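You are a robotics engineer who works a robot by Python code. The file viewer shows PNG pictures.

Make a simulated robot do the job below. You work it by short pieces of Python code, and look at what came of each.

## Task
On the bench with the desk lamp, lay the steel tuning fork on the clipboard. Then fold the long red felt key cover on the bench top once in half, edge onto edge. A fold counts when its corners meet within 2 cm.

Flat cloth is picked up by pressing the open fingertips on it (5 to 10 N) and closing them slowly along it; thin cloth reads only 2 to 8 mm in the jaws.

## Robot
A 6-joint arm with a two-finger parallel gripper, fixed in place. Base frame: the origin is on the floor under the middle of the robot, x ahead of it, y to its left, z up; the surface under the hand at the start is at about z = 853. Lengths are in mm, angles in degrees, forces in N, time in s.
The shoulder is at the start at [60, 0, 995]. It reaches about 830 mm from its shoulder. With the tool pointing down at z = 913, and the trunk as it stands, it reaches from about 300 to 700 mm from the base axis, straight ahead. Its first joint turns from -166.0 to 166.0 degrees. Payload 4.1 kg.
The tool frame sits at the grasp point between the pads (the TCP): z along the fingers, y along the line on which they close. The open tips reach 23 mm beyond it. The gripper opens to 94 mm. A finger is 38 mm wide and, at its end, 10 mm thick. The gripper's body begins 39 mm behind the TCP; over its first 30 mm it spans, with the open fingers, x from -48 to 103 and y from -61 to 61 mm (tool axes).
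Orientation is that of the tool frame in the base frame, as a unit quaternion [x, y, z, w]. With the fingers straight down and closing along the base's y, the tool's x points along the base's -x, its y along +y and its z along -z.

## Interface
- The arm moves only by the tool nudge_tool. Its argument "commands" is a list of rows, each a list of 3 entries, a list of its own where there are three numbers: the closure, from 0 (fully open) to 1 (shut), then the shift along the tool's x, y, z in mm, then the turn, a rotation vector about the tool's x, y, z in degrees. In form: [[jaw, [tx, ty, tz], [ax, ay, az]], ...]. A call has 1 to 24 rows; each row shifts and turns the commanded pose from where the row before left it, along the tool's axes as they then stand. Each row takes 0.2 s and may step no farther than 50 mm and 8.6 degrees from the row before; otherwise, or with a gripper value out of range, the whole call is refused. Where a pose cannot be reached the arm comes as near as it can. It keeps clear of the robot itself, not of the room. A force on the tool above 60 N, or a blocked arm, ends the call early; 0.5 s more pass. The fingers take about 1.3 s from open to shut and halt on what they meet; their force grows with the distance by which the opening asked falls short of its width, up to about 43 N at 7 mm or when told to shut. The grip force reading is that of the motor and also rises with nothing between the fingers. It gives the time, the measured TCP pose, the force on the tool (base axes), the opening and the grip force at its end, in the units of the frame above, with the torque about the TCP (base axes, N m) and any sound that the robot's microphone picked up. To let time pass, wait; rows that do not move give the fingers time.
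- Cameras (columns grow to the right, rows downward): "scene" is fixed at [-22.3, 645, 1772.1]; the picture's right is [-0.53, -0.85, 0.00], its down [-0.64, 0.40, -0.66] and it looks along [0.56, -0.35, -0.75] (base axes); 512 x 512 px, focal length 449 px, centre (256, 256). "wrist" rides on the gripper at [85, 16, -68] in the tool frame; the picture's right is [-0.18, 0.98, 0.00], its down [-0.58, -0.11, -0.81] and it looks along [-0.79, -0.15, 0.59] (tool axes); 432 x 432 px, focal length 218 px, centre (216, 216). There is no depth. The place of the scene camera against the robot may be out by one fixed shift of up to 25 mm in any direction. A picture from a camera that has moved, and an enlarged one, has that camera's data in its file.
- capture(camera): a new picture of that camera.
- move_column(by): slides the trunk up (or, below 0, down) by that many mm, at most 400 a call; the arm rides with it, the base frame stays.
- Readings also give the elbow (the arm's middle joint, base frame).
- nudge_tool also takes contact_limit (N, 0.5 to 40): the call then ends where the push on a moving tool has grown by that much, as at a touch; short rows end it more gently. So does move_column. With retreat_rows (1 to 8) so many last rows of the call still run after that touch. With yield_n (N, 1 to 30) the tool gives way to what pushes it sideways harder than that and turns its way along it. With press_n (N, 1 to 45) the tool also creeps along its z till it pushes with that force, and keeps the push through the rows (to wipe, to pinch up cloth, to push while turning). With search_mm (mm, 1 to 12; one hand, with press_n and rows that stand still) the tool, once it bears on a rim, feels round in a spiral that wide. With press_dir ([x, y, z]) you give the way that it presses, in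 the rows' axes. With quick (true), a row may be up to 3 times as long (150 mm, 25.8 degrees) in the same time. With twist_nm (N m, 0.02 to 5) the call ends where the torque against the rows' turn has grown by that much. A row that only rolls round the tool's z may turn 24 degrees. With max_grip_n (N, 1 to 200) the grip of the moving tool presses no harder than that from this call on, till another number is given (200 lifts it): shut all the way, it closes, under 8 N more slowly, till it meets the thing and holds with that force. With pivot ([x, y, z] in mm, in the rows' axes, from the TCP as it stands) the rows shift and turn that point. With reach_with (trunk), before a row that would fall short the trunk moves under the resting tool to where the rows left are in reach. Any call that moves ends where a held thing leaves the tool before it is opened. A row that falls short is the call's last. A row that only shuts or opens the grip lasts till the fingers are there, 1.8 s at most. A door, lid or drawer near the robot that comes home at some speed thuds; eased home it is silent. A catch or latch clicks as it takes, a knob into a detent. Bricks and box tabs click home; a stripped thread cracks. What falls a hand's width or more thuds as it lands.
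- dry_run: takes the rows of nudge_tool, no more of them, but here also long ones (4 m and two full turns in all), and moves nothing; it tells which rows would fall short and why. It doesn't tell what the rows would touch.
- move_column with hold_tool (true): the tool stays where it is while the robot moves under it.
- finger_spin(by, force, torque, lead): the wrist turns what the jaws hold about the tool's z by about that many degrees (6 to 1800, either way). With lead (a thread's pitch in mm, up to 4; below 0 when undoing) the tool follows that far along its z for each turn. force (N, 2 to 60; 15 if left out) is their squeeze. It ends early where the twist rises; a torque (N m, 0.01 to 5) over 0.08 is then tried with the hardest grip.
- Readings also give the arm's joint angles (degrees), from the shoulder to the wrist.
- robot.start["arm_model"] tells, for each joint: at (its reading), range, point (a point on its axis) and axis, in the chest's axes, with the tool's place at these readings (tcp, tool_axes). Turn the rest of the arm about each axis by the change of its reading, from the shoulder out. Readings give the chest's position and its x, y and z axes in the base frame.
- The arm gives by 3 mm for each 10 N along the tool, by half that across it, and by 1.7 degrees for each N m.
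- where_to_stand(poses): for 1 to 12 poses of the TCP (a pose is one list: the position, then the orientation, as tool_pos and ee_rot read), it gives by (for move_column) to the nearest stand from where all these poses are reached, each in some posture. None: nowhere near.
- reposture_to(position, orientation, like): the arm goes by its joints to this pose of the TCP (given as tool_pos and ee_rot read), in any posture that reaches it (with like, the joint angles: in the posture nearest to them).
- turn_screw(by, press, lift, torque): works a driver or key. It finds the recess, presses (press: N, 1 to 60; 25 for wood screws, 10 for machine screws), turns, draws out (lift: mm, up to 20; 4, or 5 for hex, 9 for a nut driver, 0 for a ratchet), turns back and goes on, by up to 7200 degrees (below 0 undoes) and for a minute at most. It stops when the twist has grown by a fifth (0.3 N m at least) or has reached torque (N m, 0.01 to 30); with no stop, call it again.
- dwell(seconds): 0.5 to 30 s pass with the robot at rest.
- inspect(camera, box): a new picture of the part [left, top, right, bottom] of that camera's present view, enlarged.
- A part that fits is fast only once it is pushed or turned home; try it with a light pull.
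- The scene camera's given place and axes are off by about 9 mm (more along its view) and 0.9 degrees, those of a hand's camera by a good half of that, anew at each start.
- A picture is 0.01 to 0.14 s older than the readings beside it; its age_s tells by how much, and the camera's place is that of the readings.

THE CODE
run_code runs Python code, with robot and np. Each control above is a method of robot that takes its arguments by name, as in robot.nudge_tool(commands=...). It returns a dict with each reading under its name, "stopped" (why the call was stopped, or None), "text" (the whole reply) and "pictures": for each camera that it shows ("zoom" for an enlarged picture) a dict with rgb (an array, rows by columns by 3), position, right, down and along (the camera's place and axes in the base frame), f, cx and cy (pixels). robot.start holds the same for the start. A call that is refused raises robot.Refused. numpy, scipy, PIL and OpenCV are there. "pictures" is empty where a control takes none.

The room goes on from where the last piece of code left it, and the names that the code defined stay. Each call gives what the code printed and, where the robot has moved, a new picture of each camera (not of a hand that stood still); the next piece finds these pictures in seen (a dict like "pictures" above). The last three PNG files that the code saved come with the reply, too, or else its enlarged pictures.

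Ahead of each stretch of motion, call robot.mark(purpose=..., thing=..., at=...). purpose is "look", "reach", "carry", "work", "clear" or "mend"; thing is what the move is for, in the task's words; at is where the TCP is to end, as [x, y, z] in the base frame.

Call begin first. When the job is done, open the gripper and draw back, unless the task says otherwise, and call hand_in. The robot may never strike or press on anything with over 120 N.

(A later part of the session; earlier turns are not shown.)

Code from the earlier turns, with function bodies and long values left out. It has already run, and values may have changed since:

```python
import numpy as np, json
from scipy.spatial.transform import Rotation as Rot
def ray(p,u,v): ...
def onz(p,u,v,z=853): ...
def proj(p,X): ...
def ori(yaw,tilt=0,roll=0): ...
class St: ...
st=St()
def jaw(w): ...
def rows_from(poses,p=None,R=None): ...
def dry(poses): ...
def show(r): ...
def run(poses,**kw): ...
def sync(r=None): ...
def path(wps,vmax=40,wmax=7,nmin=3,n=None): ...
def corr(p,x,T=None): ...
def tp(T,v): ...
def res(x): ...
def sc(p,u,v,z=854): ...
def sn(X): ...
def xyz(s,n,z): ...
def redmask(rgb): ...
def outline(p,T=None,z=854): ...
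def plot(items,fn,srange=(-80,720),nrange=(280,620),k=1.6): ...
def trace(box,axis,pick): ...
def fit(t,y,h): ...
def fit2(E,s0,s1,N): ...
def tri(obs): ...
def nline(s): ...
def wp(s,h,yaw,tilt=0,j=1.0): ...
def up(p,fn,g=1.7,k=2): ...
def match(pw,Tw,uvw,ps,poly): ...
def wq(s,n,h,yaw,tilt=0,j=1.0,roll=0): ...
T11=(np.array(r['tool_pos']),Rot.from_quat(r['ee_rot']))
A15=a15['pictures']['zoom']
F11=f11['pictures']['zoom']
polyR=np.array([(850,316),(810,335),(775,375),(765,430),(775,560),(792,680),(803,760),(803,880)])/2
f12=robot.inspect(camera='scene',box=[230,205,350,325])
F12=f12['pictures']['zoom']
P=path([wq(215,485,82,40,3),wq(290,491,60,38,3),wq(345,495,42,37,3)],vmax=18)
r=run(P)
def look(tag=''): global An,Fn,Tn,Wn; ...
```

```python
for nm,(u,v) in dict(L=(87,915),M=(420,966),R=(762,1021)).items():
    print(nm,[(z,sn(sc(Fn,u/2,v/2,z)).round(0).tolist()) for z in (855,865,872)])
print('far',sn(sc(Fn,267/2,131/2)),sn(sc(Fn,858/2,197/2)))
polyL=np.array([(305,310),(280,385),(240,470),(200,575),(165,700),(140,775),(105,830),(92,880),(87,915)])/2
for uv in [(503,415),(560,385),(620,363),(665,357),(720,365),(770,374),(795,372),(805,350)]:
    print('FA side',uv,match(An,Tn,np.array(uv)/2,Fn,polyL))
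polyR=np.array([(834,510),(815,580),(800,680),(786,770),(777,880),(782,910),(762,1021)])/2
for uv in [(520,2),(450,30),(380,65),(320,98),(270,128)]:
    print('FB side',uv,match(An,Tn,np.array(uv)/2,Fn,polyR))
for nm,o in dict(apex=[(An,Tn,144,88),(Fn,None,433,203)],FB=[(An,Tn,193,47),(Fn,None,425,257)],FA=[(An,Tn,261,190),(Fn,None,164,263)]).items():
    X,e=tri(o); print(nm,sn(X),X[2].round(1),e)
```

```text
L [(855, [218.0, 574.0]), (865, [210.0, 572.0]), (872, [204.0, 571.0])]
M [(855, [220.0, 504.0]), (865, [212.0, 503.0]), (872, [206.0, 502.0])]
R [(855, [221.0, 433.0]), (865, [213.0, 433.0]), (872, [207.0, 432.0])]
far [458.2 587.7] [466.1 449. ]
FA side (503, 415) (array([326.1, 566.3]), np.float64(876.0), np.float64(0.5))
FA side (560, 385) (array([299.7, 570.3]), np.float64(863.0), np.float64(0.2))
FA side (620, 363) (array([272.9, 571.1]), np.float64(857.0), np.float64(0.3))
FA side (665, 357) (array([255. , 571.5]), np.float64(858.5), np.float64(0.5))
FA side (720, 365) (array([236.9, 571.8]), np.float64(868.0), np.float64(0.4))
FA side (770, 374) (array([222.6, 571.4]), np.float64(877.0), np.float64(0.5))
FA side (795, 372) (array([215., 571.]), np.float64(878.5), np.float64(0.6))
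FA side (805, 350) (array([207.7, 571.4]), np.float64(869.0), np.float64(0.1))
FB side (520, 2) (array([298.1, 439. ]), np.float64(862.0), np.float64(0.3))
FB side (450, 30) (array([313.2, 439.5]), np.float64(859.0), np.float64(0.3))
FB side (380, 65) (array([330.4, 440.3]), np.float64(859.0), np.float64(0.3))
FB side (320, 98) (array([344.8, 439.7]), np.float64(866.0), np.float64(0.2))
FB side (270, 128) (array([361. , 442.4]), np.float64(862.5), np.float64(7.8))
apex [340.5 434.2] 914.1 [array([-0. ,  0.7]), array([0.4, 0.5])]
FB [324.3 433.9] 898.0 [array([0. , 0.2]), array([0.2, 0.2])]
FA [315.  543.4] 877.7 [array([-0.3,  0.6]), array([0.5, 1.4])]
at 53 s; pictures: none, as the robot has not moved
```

```python
sync(r)
robot.mark(purpose='work',thing='long red felt key cover',at=[float(x) for x in xyz(374,499,905)])
P=path([wq(361,497.5,38,37,4,roll=6),wq(374,499,28,37,4,roll=12)],n=6)
print(len(P),dry(P))
r=run(P)
look()
```

```text
6 every row is in reach
{'time_s': 54.2, 'stopped': None, 'tool_pos': [677.9, 88.1, 905.3], 'ee_rot': [-0.315, 0.943, 0.108, -0.001], 'wrist_force': [0.5, 0.1, -0.4], 'torque': [-0.05, -0.06, 0.02], 'grip_width': 2.5, 'gripper_force': 35.2, 'joint angles': [-4.7, 63.3, 0.0, 37.6, 12.1, 82.5, -34.3], 'elbow': [354.1, 27.1, 1104.9], 'chest position': [-0.1, -0.2, 997.7]}
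tcp [375.6 498.5] 905.3
at 54 s; pictures: scene, wrist, u1.png, u2.png
```

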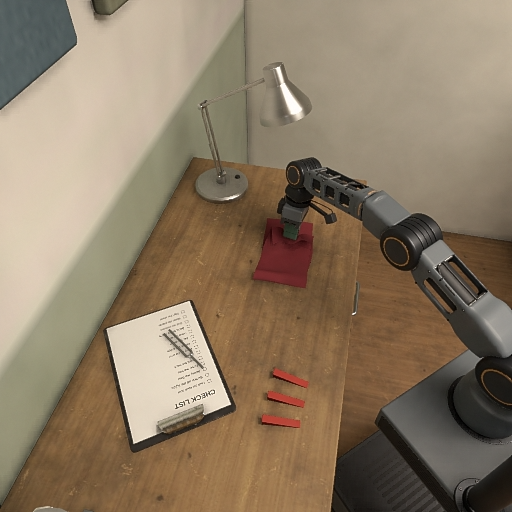

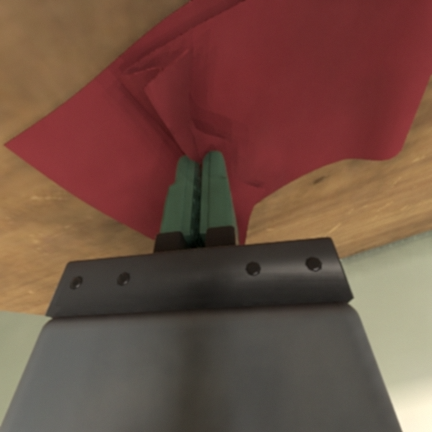

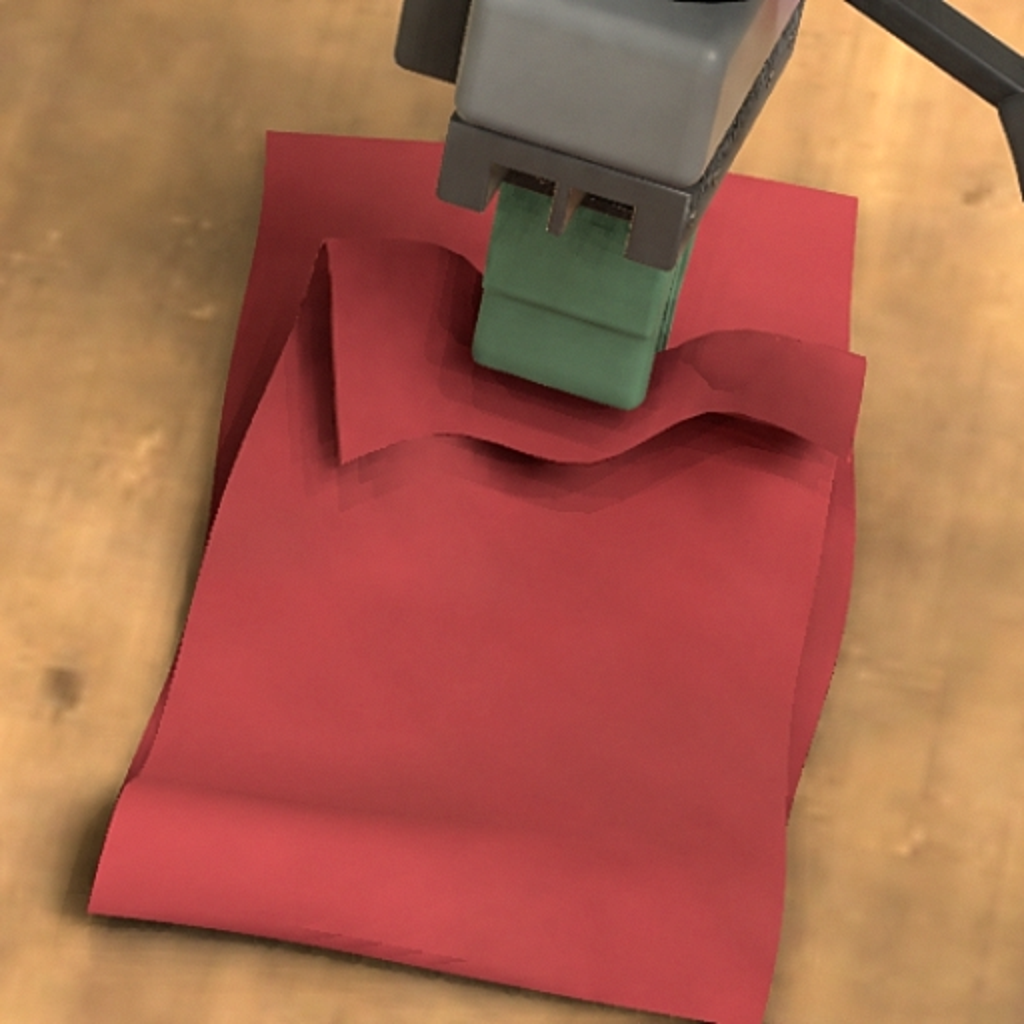

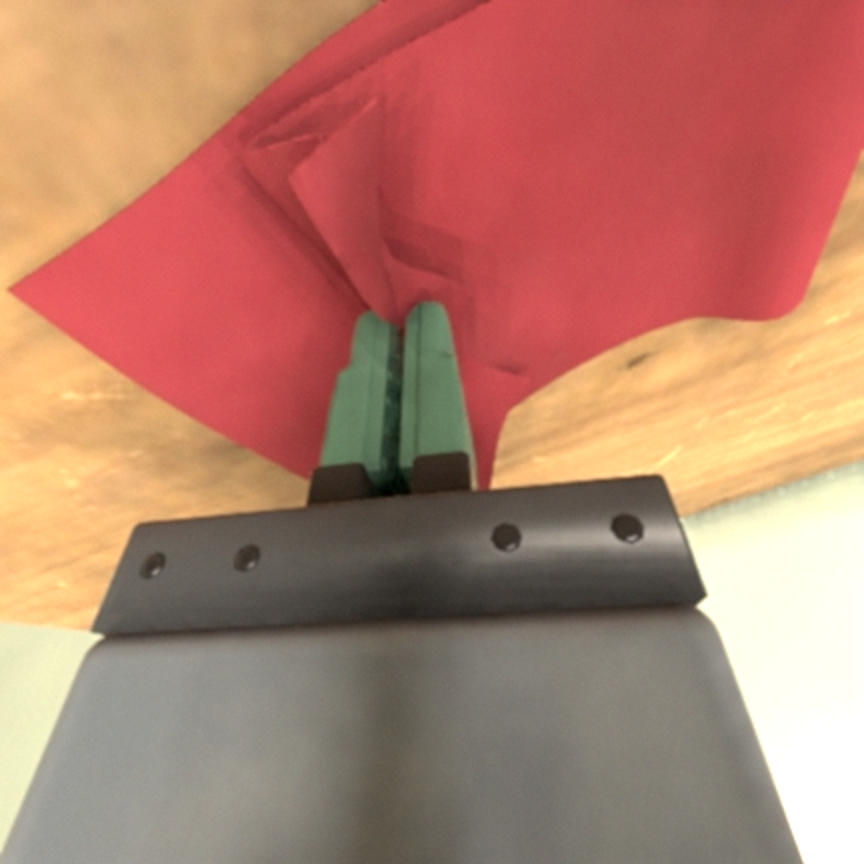

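```python
Fm=robot.inspect(camera='scene',box=[246,215,326,295])['pictures']['zoom'];up(Fm,'u1.png',1.6)
for nm,(u,v) in dict(L=(89,912),M=(420,967)).items():
    print(nm,[(z,sn(sc(Fn,u/2,v/2,z)).round(0).tolist()) for z in (855,865,872)])
polyL=np.array([(325,243),(298,320),(265,385),(232,465),(205,560),(175,670),(152,750),(125,788),(105,850),(89,912)])/2
for uv in [(510,410),(560,375),(620,343),(670,323),(710,317),(750,320),(780,317),(803,300),(812,272)]:
    print('FA side',uv,match(An,Tn,np.array(uv)/2,Fn,polyL))
polyR=np.array([(836,460),(822,550),(803,660),(789,750),(785,860),(778,950),(765,1021)])/2
for uv in [(490,2),(440,26),(380,61),(320,97),(280,122),(245,148)]:
    print('FB side',uv,match(An,Tn,np.array(uv)/2,Fn,polyR))
for nm,o in dict(apex=[(An,Tn,145,89),(Fn,None,433,179)],FB=[(An,Tn,190,49),(Fn,None,425,231)],FA=[(An,Tn,264,187),(Fn,None,171,232)]).items():
    X,e=tri(o); print(nm,sn(X),X[2].round(1),e)
Am=robot.inspect(camera='wrist',box=[100,10,260,170])['pictures']['zoom'];up(Am,'u2.png',1.9)
```

```text
L [(855, [219.0, 574.0]), (865, [211.0, 572.0]), (872, [205.0, 570.0])]
M [(855, [219.0, 504.0]), (865, [211.0, 503.0]), (872, [206.0, 502.0])]
FA side (510, 410) (array([346. , 569.3]), np.float64(868.5), np.float64(0.6))
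FA side (560, 375) (array([319.6, 571.3]), np.float64(859.0), np.float64(0.5))
FA side (620, 343) (array([290. , 571.7]), np.float64(854.0), np.float64(0.5))
FA side (670, 323) (array([267.9, 571. ]), np.float64(854.0), np.float64(0.6))
FA side (710, 317) (array([251.4, 574. ]), np.float64(856.5), np.float64(0.2))
FA side (750, 320) (array([241.2, 571.9]), np.float64(866.5), np.float64(0.4))
FA side (780, 317) (array([231.9, 571.5]), np.float64(870.5), np.float64(0.7))
FA side (803, 300) (array([220.2, 571.8]), np.float64(866.5), np.float64(0.4))
FA side (812, 272) (array([212.1, 568.2]), np.float64(857.5), np.float64(14.2))
FB side (490, 2) (array([325.5, 439.9]), np.float64(858.0), np.float64(0.4))
FB side (440, 26) (array([336. , 440.3]), np.float64(856.0), np.float64(0.3))
FB side (380, 61) (array([350.2, 440.6]), np.float64(857.0), np.float64(0.3))
FB side (320, 97) (array([364.9, 441. ]), np.float64(858.5), np.float64(0.3))
FB side (280, 122) (array([375.2, 441.4]), np.float64(859.5), np.float64(0.3))
FB side (245, 148) (array([387.3, 445.6]), np.float64(851.0), np.float64(9.2))
apex [371.5 437.2] 897.0 [array([0.1, 0.5]), array([0.4, 0.4])]
FB [353.2 437.1] 883.7 [array([-0.1, -0.7]), array([-0.3, -0.1])]
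FA [336.6 544.4] 873.4 [array([-0.5,  1.8]), array([1.4, 3. ])]
at 54 s; pictures: u1.png, u2.png
```

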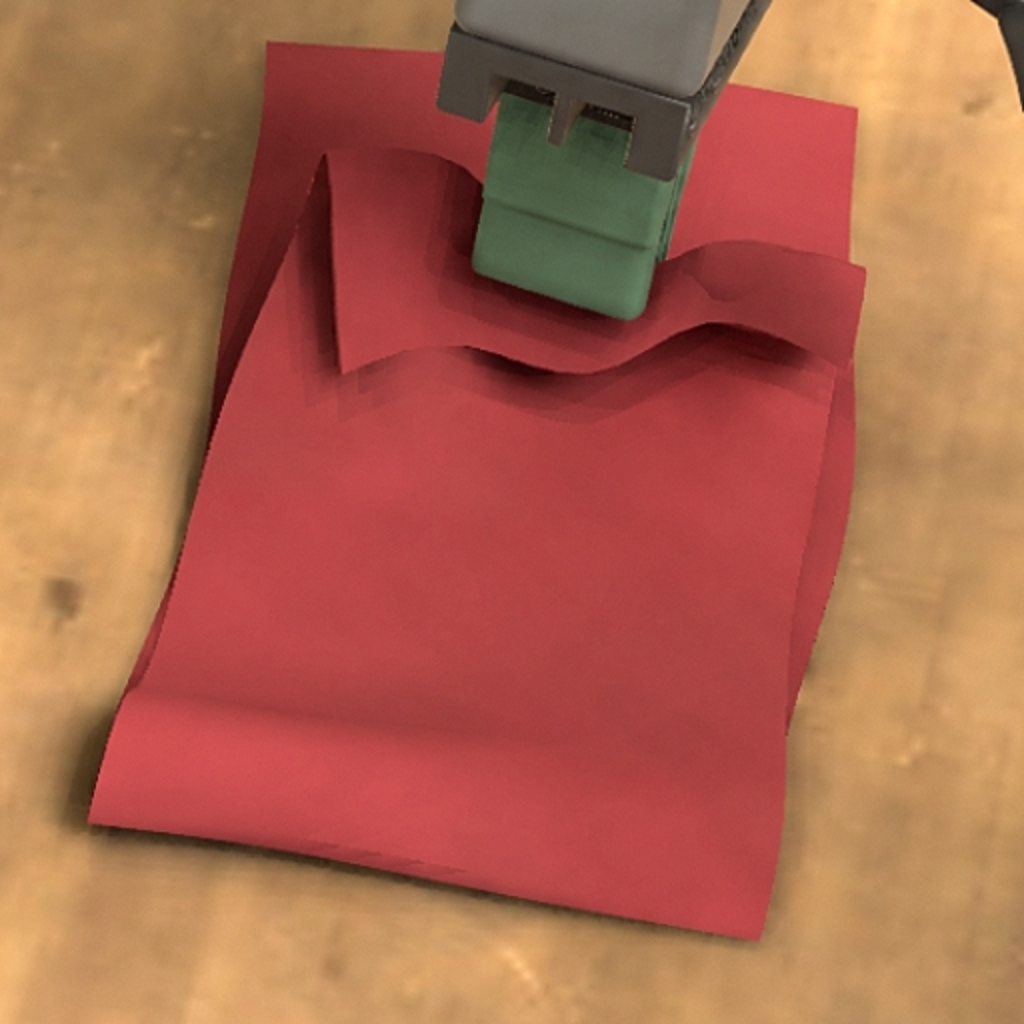

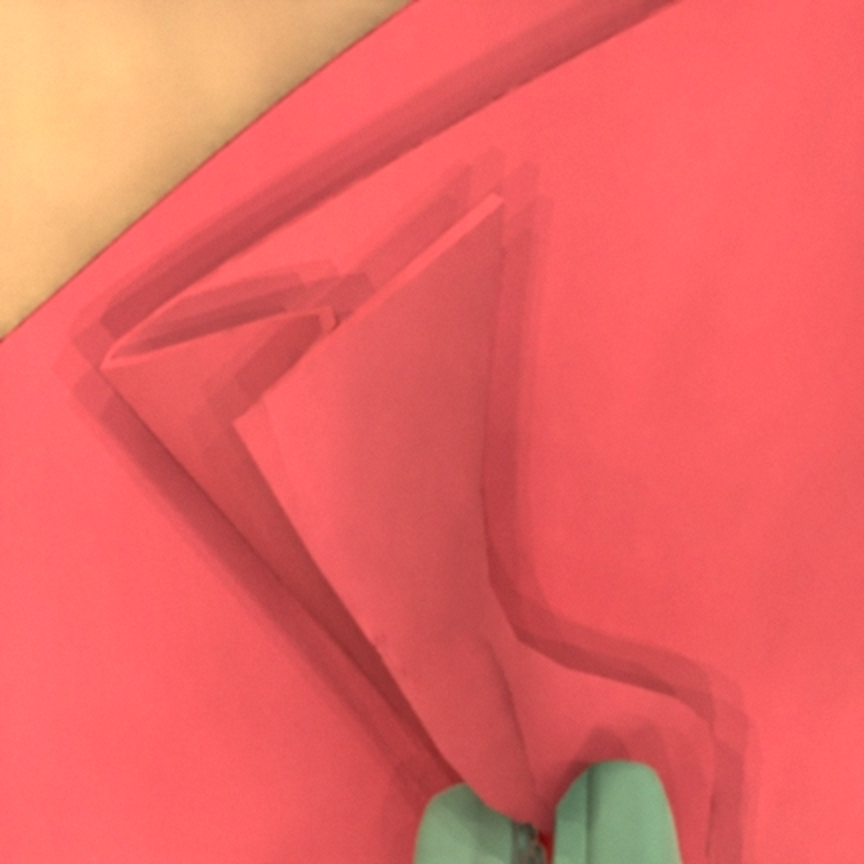

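```python
sync(r)
e_=wq(382,501,28,40.5,6,roll=12)
P=path([e_],n=3)
print(dry(P))
robot.mark(purpose='work',thing='long red felt key cover',at=[float(x) for x in e_[0]])
r=run(P)
robot.mark(purpose='clear',thing='long red felt key cover',at=[float(x) for x in e_[0]])
r=run([(e_[0],e_[1],jaw(85))])
look()
```

```text
every row is in reach
{'time_s': 55.1, 'stopped': None, 'tool_pos': [684.6, 87.0, 904.9], 'ee_rot': [-0.351, 0.929, 0.119, 0.014], 'wrist_force': [0.3, 0.6, -0.5], 'torque': [0.0, -0.03, -0.03], 'grip_width': 2.5, 'gripper_force': 35.6, 'joint angles': [-4.2, 64.5, 0.0, 35.5, 13.5, 82.5, -39.3], 'elbow': [357.2, 22.1, 1097.2], 'chest position': [0.3, -0.2, 997.7]}
{'time_s': 56.5, 'stopped': None, 'tool_pos': [683.5, 86.6, 906.0], 'ee_rot': [-0.351, 0.929, 0.118, 0.014], 'wrist_force': [0.6, -0.2, 0.0], 'torque': [0.02, 0.0, -0.02], 'grip_width': 85.2, 'gripper_force': 0.2, 'joint angles': [-4.1, 64.2, 0.0, 36.0, 13.5, 82.2, -39.3], 'elbow': [355.7, 22.3, 1099.7], 'chest position': [0.1, -0.2, 997.7]}
tcp [380.6 501.4] 906.0
at 57 s; pictures: scene, wrist, u1.png, u2.png
```

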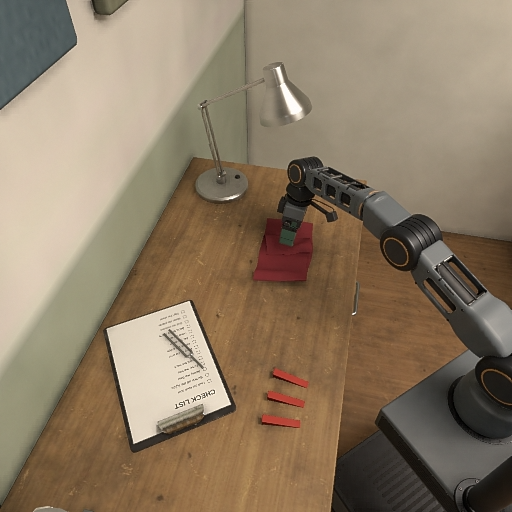

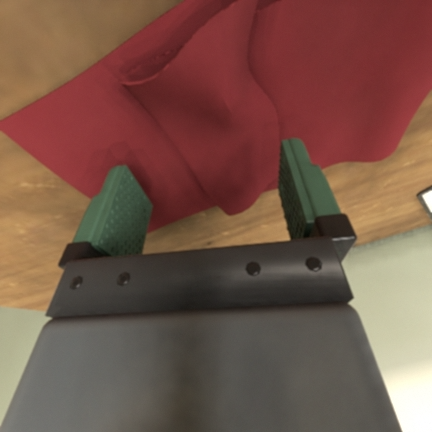

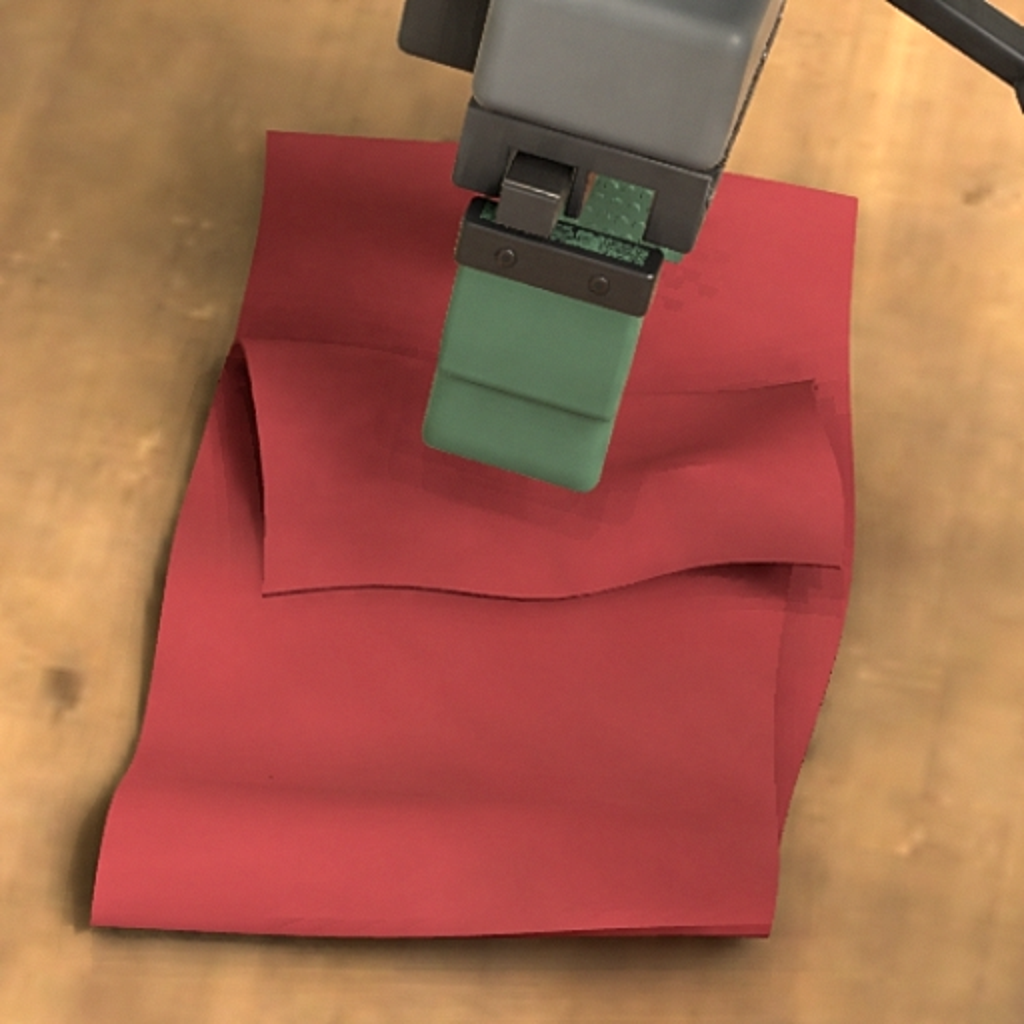

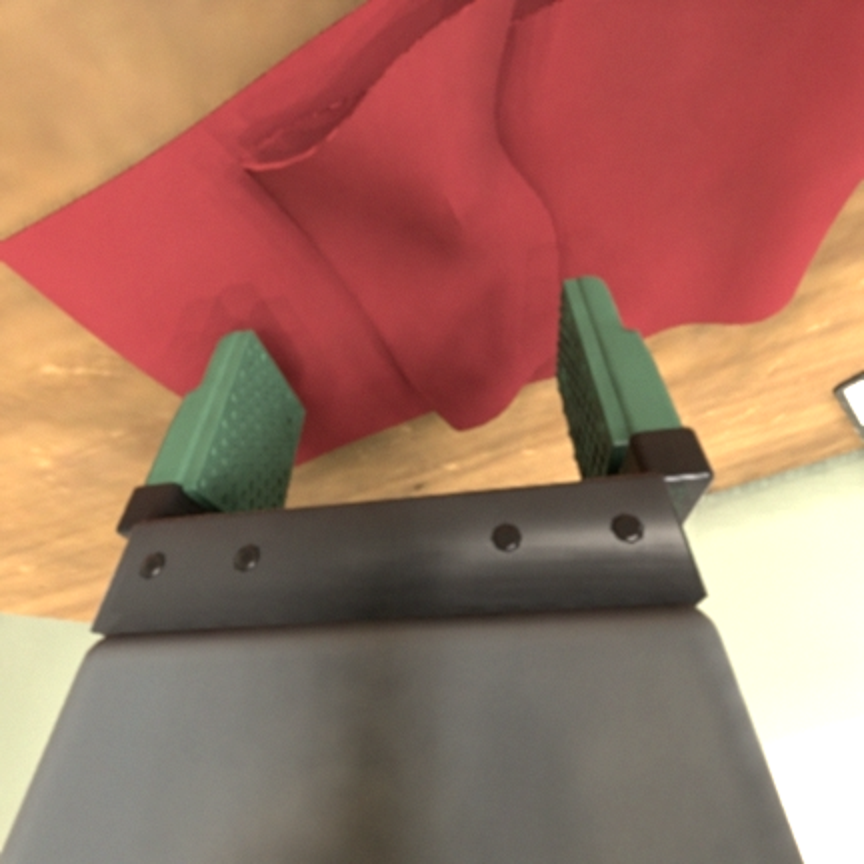

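```python
sync(st.last); st.j=jaw(85)
look()
for nm,(u,v) in dict(foldL=(91,925),foldM=(420,937),foldR=(769,936),flapFoldL=(242,340),flapFoldR=(817,380),FA=(262,596),edgeM=(540,600),FB=(840,568),topR1=(790,570),topR2=(775,700),topR3=(778,850),topL1=(190,480),topL2=(150,680),FC=(267,131),FD=(858,197)).items():
    print(nm,[(z,sn(sc(Fn,u/2,v/2,z)).round(0).tolist()) for z in (855,862,872)])
for nm,o in dict(flapFoldR=[(An,Tn,123,84),(Fn,None,408,190)],flapFoldL=[(An,Tn,230,214),(Fn,None,121,170)]).items():
    X,e=tri(o); print(nm,sn(X),X[2].round(1),e)
polyE=np.array([(262,596),(380,586),(470,596),(540,601),(620,588),(700,568),(770,563),(840,568)])/2
for uv in [(510,20),(498,90),(502,145),(535,190),(556,235),(560,290)]:
    print('edge',uv,match(An,Tn,np.array(uv)/2,Fn,polyE))
```

```text
tcp [380.6 501.4] 906.0
foldL [(855, [215.0, 573.0]), (862, [210.0, 571.0]), (872, [202.0, 569.0])]
foldM [(855, [227.0, 506.0]), (862, [221.0, 505.0]), (872, [214.0, 503.0])]
foldR [(855, [243.0, 435.0]), (862, [237.0, 435.0]), (872, [229.0, 434.0])]
flapFoldL [(855, [388.0, 578.0]), (862, [382.0, 577.0]), (872, [372.0, 575.0])]
flapFoldR [(855, [404.0, 449.0]), (862, [397.0, 449.0]), (872, [387.0, 448.0])]
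FA [(855, [313.0, 557.0]), (862, [307.0, 556.0]), (872, [298.0, 554.0])]
edgeM [(855, [325.0, 498.0]), (862, [319.0, 497.0]), (872, [310.0, 496.0])]
FB [(855, [348.0, 436.0]), (862, [342.0, 436.0]), (872, [333.0, 435.0])]
topR1 [(855, [345.0, 447.0]), (862, [339.0, 446.0]), (872, [330.0, 445.0])]
topR2 [(855, [307.0, 444.0]), (862, [301.0, 444.0]), (872, [292.0, 443.0])]
topR3 [(855, [266.0, 437.0]), (862, [260.0, 437.0]), (872, [252.0, 436.0])]
topL1 [(855, [343.0, 580.0]), (862, [337.0, 579.0]), (872, [328.0, 577.0])]
topL2 [(855, [284.0, 576.0]), (862, [278.0, 574.0]), (872, [269.0, 572.0])]
FC [(855, [457.0, 587.0]), (862, [450.0, 586.0]), (872, [439.0, 584.0])]
FD [(855, [465.0, 449.0]), (862, [458.0, 448.0]), (872, [447.0, 448.0])]
flapFoldR [395.3 449.2] 864.1 [array([-0. , -0.6]), array([-0.2, -0.2])]
flapFoldL [371.3 574.6] 871.3 [array([-0.4,  1. ]), array([0.6, 2.3])]
edge (510, 20) (array([335.9, 441.1]), np.float64(868.0), np.float64(0.4))
edge (498, 90) (array([338. , 453.8]), np.float64(863.0), np.float64(0.4))
edge (502, 145) (array([337.1, 467.6]), np.float64(859.0), np.float64(0.3))
edge (535, 190) (array([328.7, 483.3]), np.float64(858.0), np.float64(0.0))
edge (556, 235) (array([322.2, 501.1]), np.float64(857.5), np.float64(0.3))
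edge (560, 290) (array([320.1, 525.7]), np.float64(857.0), np.float64(0.4))
at 57 s; pictures: u1.png, u2.png
```

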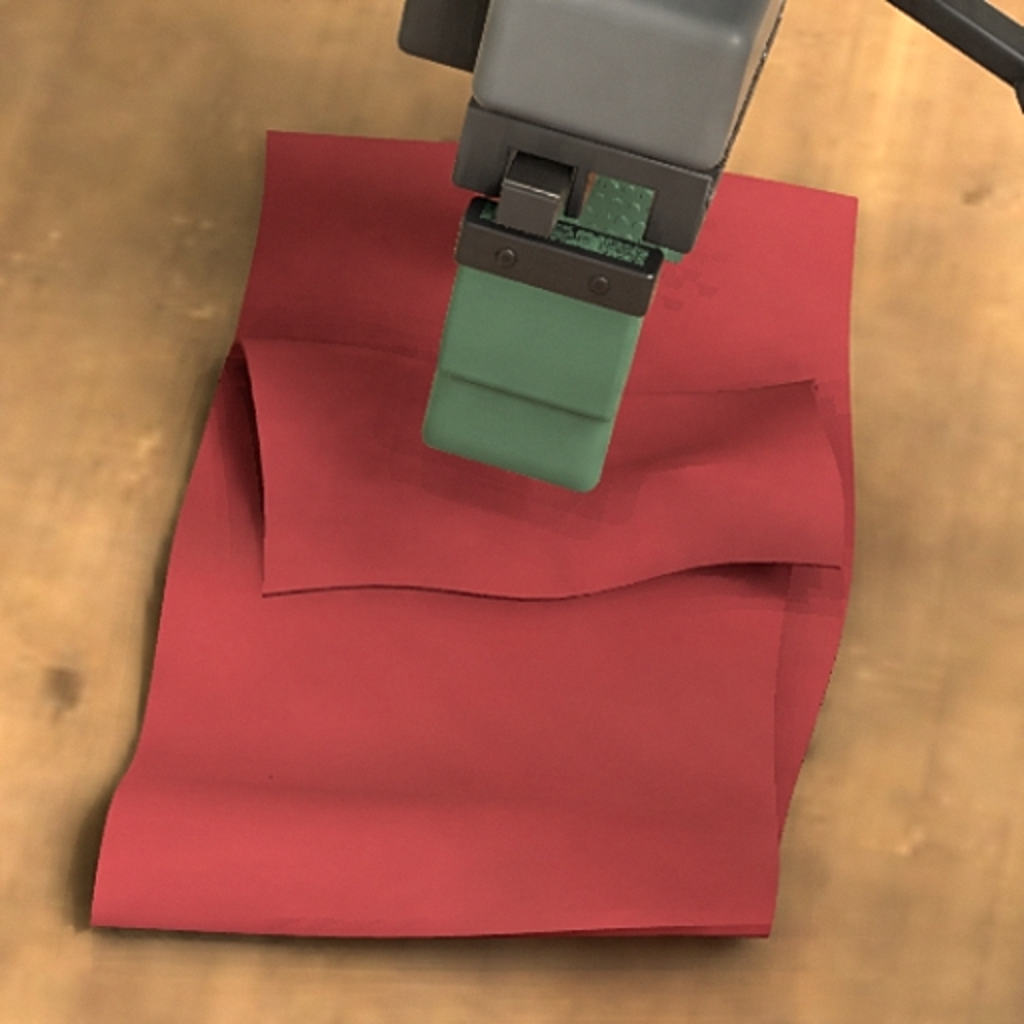

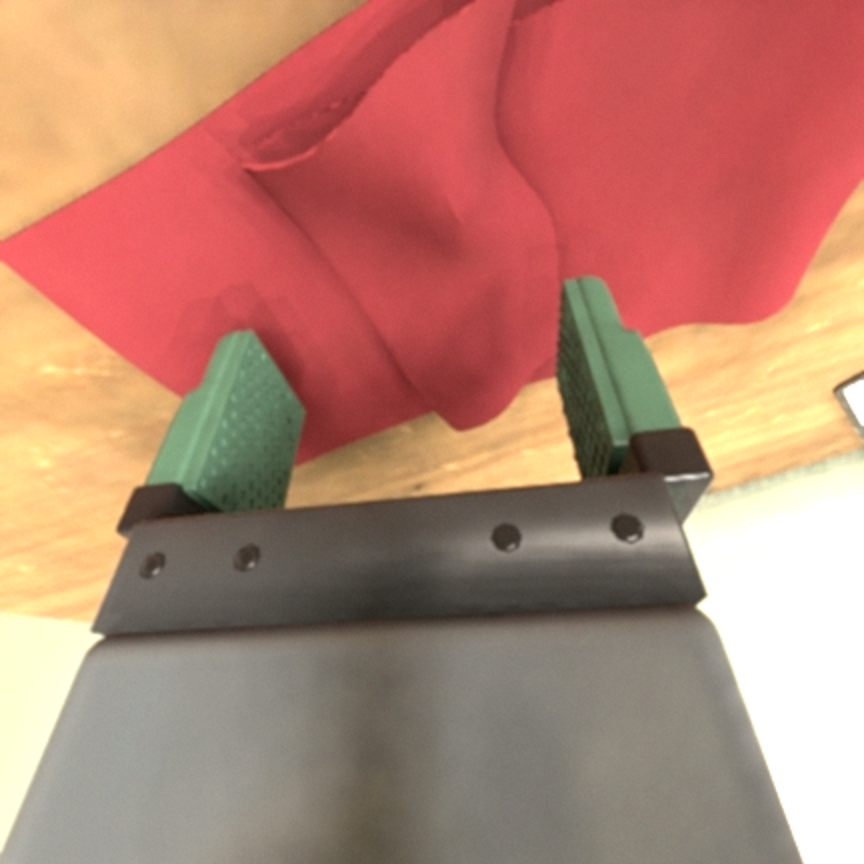

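```python
robot.mark(purpose='mend',thing='long red felt key cover',at=[float(x) for x in xyz(290,498,883)])
P=path([wq(358,500,50,25,2,jaw(84),4),wq(305,499,42,-22,0,jaw(80)),wq(290,498,14,-36.5,-0.5,jaw(80))],vmax=22,wmax=7.5)
print(len(P),dry(P))
for p_,R_,j_ in P:
    tips=[(p_+R_.apply([a_,b_,23]))[2] for a_ in(-19,19) for b_ in(-52,52)]; print(sn(p_),round(min(tips),1))
r=run(P)
look()
```

```text
13 every row is in reach
[377.5 501.2] 875.8
[370.9 500.7] 886.8
[362.3 500.2] 897.7
[353.8 499.8] 900.3
[345.5 499.6] 901.0
[337.3 499.6] 901.2
[329.2 499.5] 900.8
[321.2 499.4] 899.9
[313.4 499.3] 898.3
[305.6 499. ] 896.2
[298.1 498.6] 886.9
[292.6 498.2] 874.0
[290. 498.] 867.8
{'time_s': 59.7, 'stopped': None, 'tool_pos': [618.6, 147.7, 890.4], 'ee_rot': [0.312, 0.95, 0.0, -0.005], 'wrist_force': [0.2, 0.8, 0.1], 'torque': [0.02, 0.04, 0.02], 'grip_width': 80.0, 'gripper_force': 0.1, 'joint angles': [-14.8, 48.5, 0.0, 66.9, 0.2, 65.1, 51.1], 'elbow': [310.3, 67.0, 1173.2], 'chest position': [0.1, -0.2, 997.7]}
tcp [291.5 498.9] 890.4
at 60 s; pictures: scene, wrist, u1.png, u2.png
```

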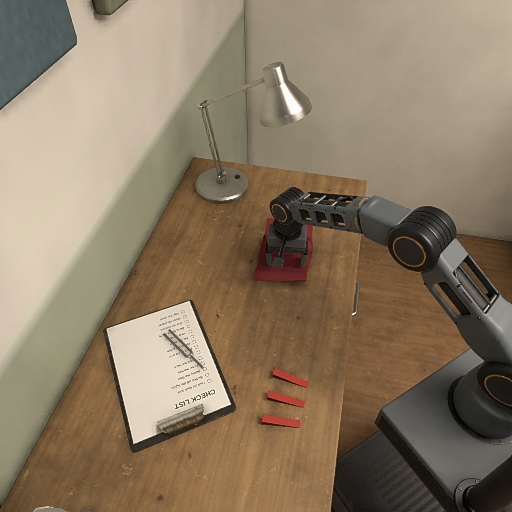

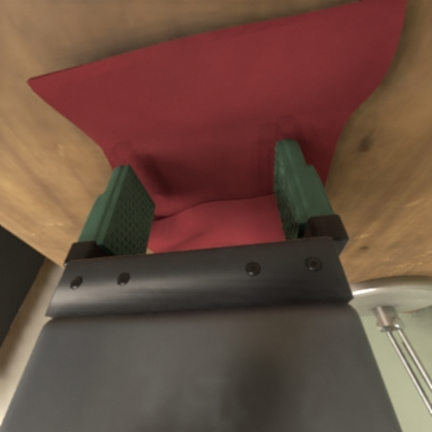

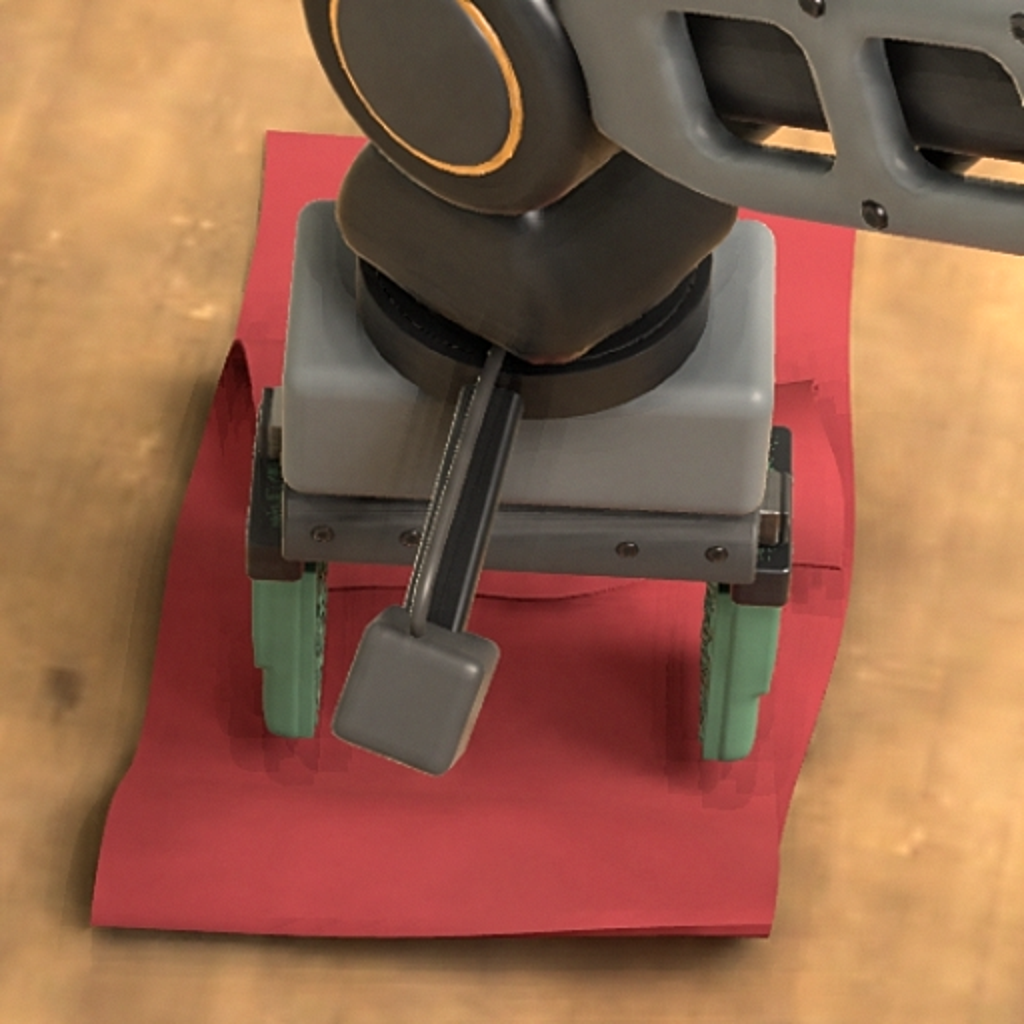

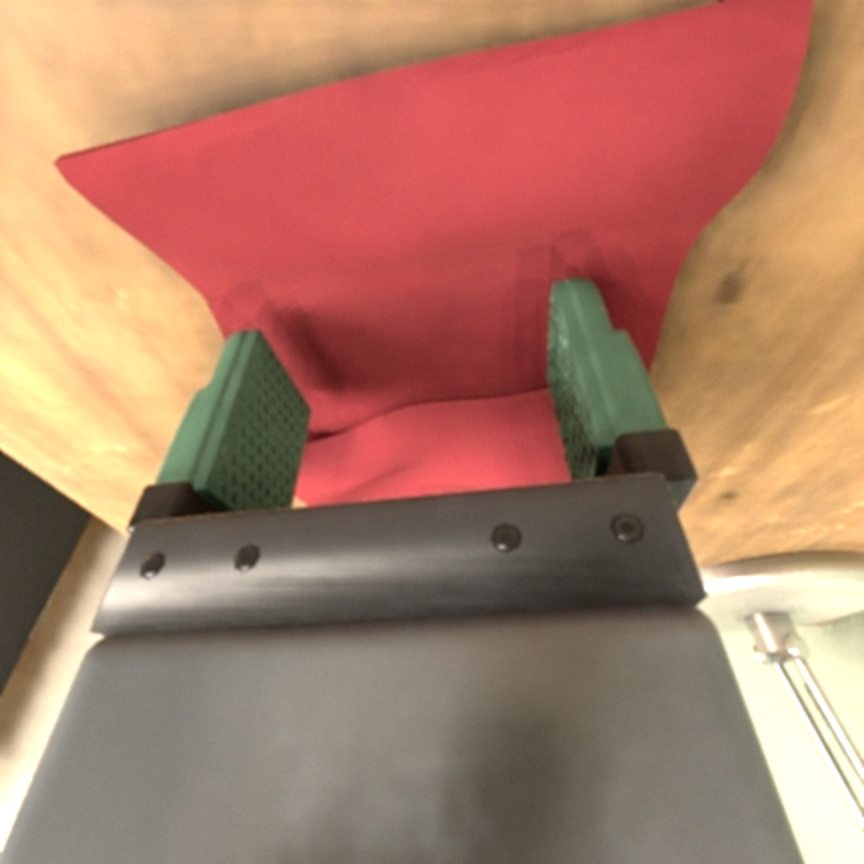

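```python
sync(r); st.R=ori(-36.5,-0.5)
for uv in [(312,437),(350,430),(390,411),(420,403),(480,397),(545,388)]:
    print('edge',uv,match(An,Tn,np.array(uv)/2,Fn,polyE))
polyR=np.array([(790,570),(775,700),(778,850),(774,922),(769,936)])/2
for uv in [(62,156),(56,163),(70,185),(120,225),(170,263),(205,297)]:
    print('FB side',uv,match(An,Tn,np.array(uv)/2,Fn,polyR))
polyL=np.array([(190,480),(165,590),(150,680),(137,755),(112,800),(100,860),(91,925)])/2
for uv in [(812,5),(805,60),(770,155),(735,195),(690,250),(668,310),(655,360)]:
    print('FA side',uv,match(An,Tn,np.array(uv)/2,Fn,polyL))
z_=robot.inspect(camera='wrist',box=[10,40,130,160])['pictures']['zoom'];up(z_,'u1.png',1.7)
z_=robot.inspect(camera='scene',box=[280,255,320,295])['pictures']['zoom'];up(z_,'u2.png',1.7)
```

```text
edge (312, 437) (array([346.8, 451.7]), np.float64(854.5), np.float64(0.2))
edge (350, 430) (array([327.2, 472.7]), np.float64(866.0), np.float64(0.2))
edge (390, 411) (array([330.5, 486.6]), np.float64(854.5), np.float64(0.1))
edge (420, 403) (array([321.4, 498.9]), np.float64(858.5), np.float64(0.1))
edge (480, 397) (array([320.4, 521.1]), np.float64(857.0), np.float64(0.2))
edge (545, 388) (array([314.5, 543.6]), np.float64(858.5), np.float64(0.3))
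FB side (62, 156) (array([232.3, 434.6]), np.float64(870.0), np.float64(0.5))
FB side (56, 163) (array([232.7, 434.2]), np.float64(872.0), np.float64(0.2))
FB side (70, 185) (array([236.5, 434.5]), np.float64(872.5), np.float64(0.1))
FB side (120, 225) (array([247.6, 435.3]), np.float64(867.0), np.float64(0.3))
FB side (170, 263) (array([261.8, 436.6]), np.float64(859.5), np.float64(0.3))
FB side (205, 297) (array([275.3, 438.5]), np.float64(855.5), np.float64(0.5))
FA side (812, 5) (array([217.3, 572.7]), np.float64(858.0), np.float64(0.2))
FA side (805, 60) (array([223.5, 572.8]), np.float64(863.5), np.float64(0.3))
FA side (770, 155) (array([237.9, 573.9]), np.float64(866.0), np.float64(0.3))
FA side (735, 195) (array([248.1, 574.3]), np.float64(861.0), np.float64(0.1))
FA side (690, 250) (array([265.3, 574. ]), np.float64(854.5), np.float64(0.3))
FA side (668, 310) (array([284.9, 576.1]), np.float64(854.5), np.float64(0.2))
FA side (655, 360) (array([302. , 577.4]), np.float64(858.5), np.float64(0.1))
at 60 s; pictures: u1.png, u2.png
```

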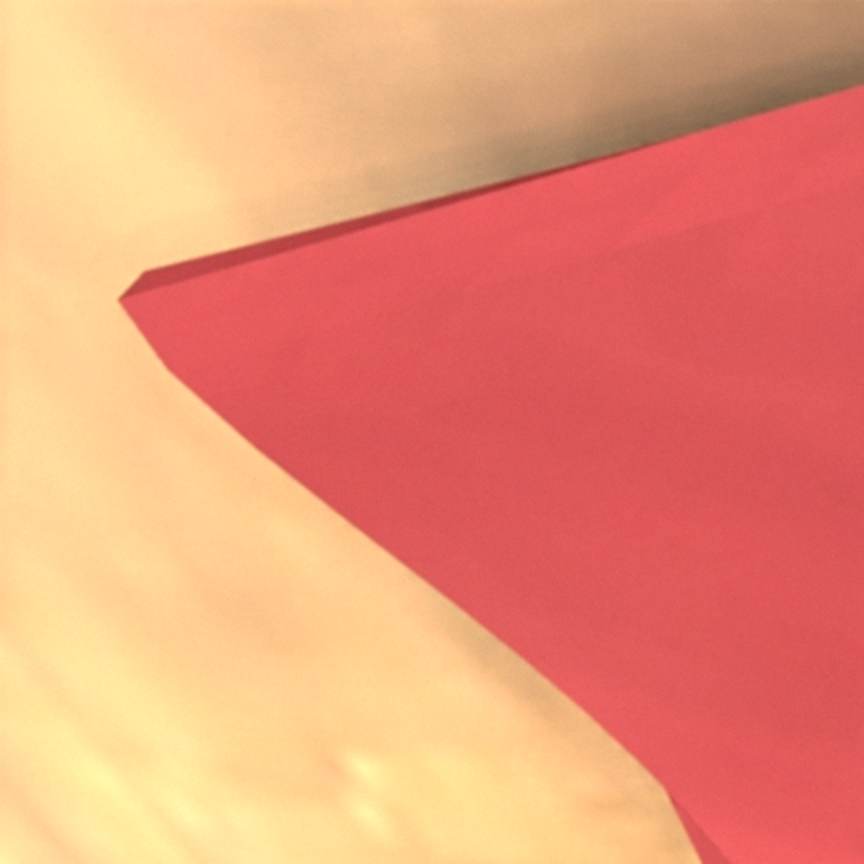

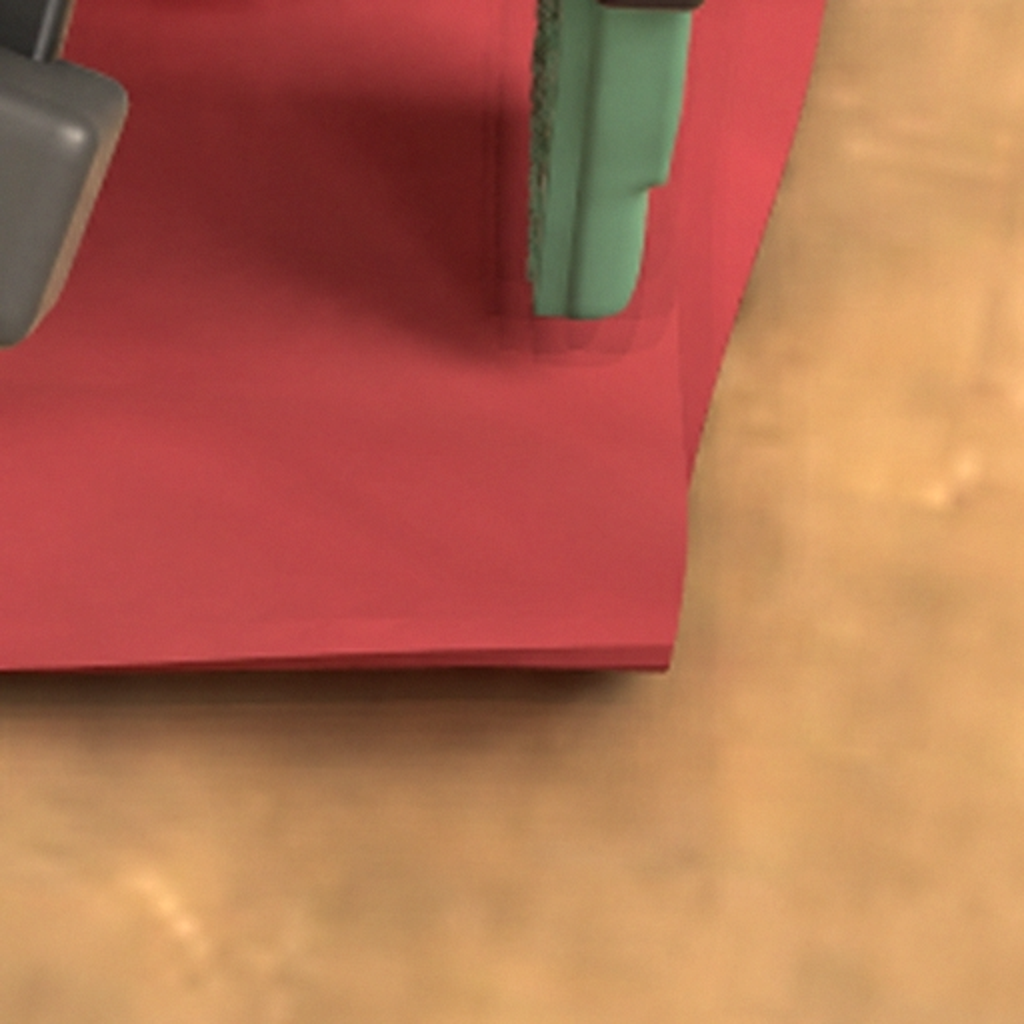

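```python
Rs_=ori(-36.5,-0.5)
robot.mark(purpose='mend',thing='long red felt key cover',at=[float(x) for x in xyz(412,507,883)])
r=run([(xyz(293,499,886),Rs_,jaw(80)),(xyz(297,499.3,883),Rs_,jaw(80))])
dz=882.3-r['tool_pos'][2]; print('dz',dz)
zc=883+np.clip(dz,-1.5,1.5)
r=run([(xyz(s_,499.3+(s_-297)*0.085,zc),Rs_,jaw(80)) for s_ in np.arange(302,358,5)],contact_limit=3)
look()
```

```text
{'time_s': 60.5, 'stopped': None, 'tool_pos': [622.2, 145.1, 882.4], 'ee_rot': [0.312, 0.95, 0.0, -0.005], 'wrist_force': [-0.4, -0.1, -0.1], 'torque': [0.0, 0.02, -0.03], 'grip_width': 80.0, 'gripper_force': 0.1, 'joint angles': [-14.4, 49.7, 0.0, 66.0, 0.3, 64.8, 50.6], 'elbow': [312.7, 65.9, 1167.5], 'chest position': [0.2, -0.1, 997.7]}
dz -0.10000000000002274
{'time_s': 63.3, 'stopped': None, 'tool_pos': [667.1, 106.1, 880.3], 'ee_rot': [0.312, 0.95, -0.001, -0.004], 'wrist_force': [-0.2, -0.5, 0.6], 'torque': [0.03, -0.02, 0.03], 'grip_width': 80.0, 'gripper_force': 0.0, 'joint angles': [-9.8, 59.0, 0.0, 49.0, 0.2, 72.5, 46.0], 'elbow': [343.8, 51.1, 1123.2], 'chest position': [0.1, -0.2, 997.8]}
tcp [355.2 503.6] 880.3
at 63 s; pictures: scene, wrist, u1.png, u2.png
```

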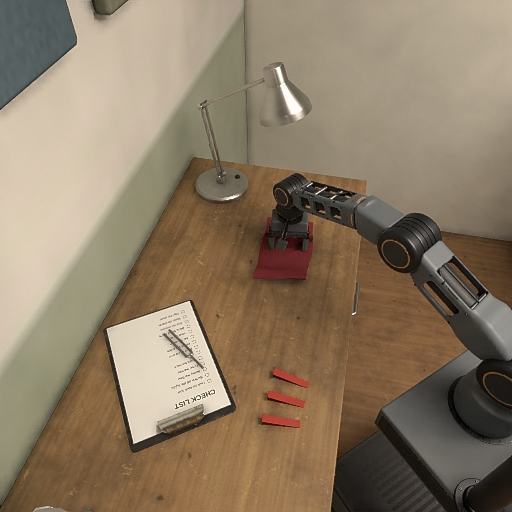

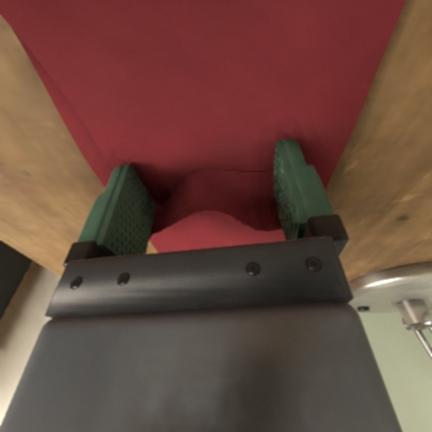

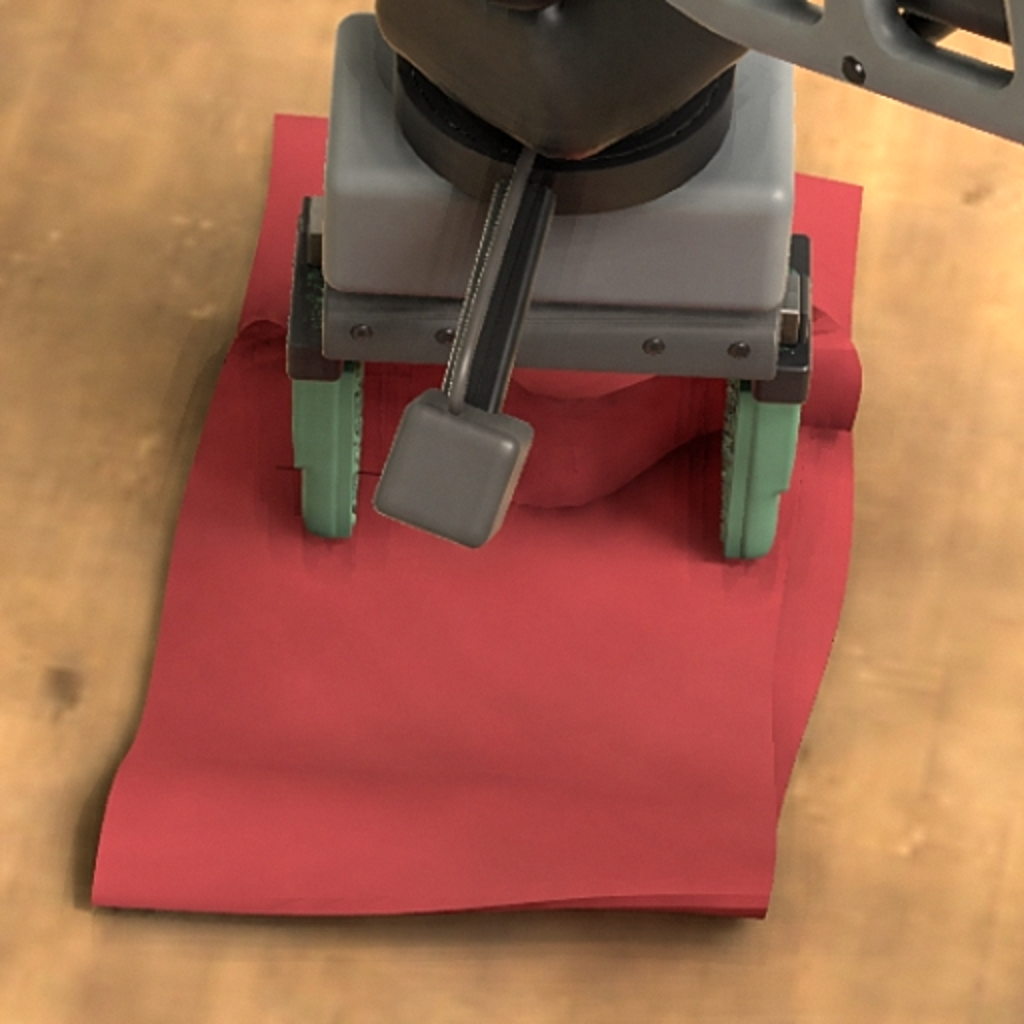

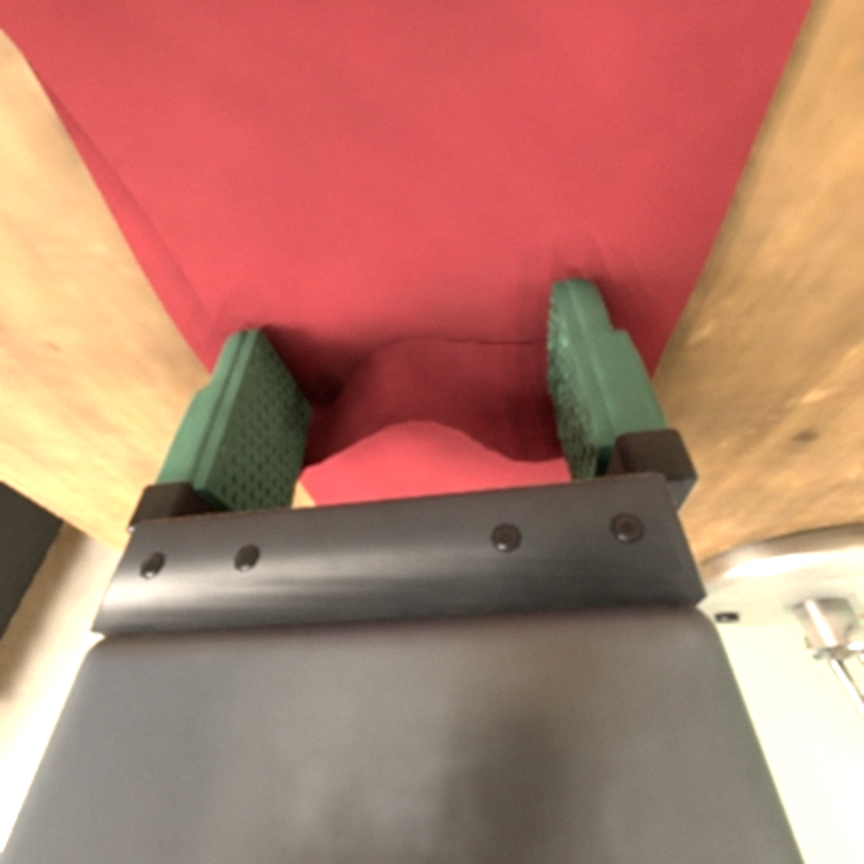

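```python
z0=st.p[2]
P=[(xyz(359,504.5,z0+1.8),Rs_,jaw(80))]+[(xyz(s_,504.5+(s_-359)*0.06,z0+1.8+(s_-359)*0.035),ori(-36.5,-0.5+max(0,s_-380)*0.08),jaw(80)) for s_ in np.arange(365,408,6)]
print(dry(P))
r=run(P)
look()
```

```text
every row is in reach
{'time_s': 65.6, 'stopped': None, 'tool_pos': [706.0, 71.7, 884.4], 'ee_rot': [0.312, 0.95, -0.004, 0.011], 'wrist_force': [-1.1, 0.8, -0.5], 'torque': [0.0, 0.02, 0.06], 'grip_width': 80.0, 'gripper_force': 0.0, 'joint angles': [-6.6, 71.8, 0.0, 24.1, -1.1, 83.1, 43.0], 'elbow': [368.0, 36.0, 1059.5], 'chest position': [0.3, -0.2, 997.7]}
tcp [407.1 506.7] 884.4
at 66 s; pictures: scene, wrist, u1.png, u2.png
```

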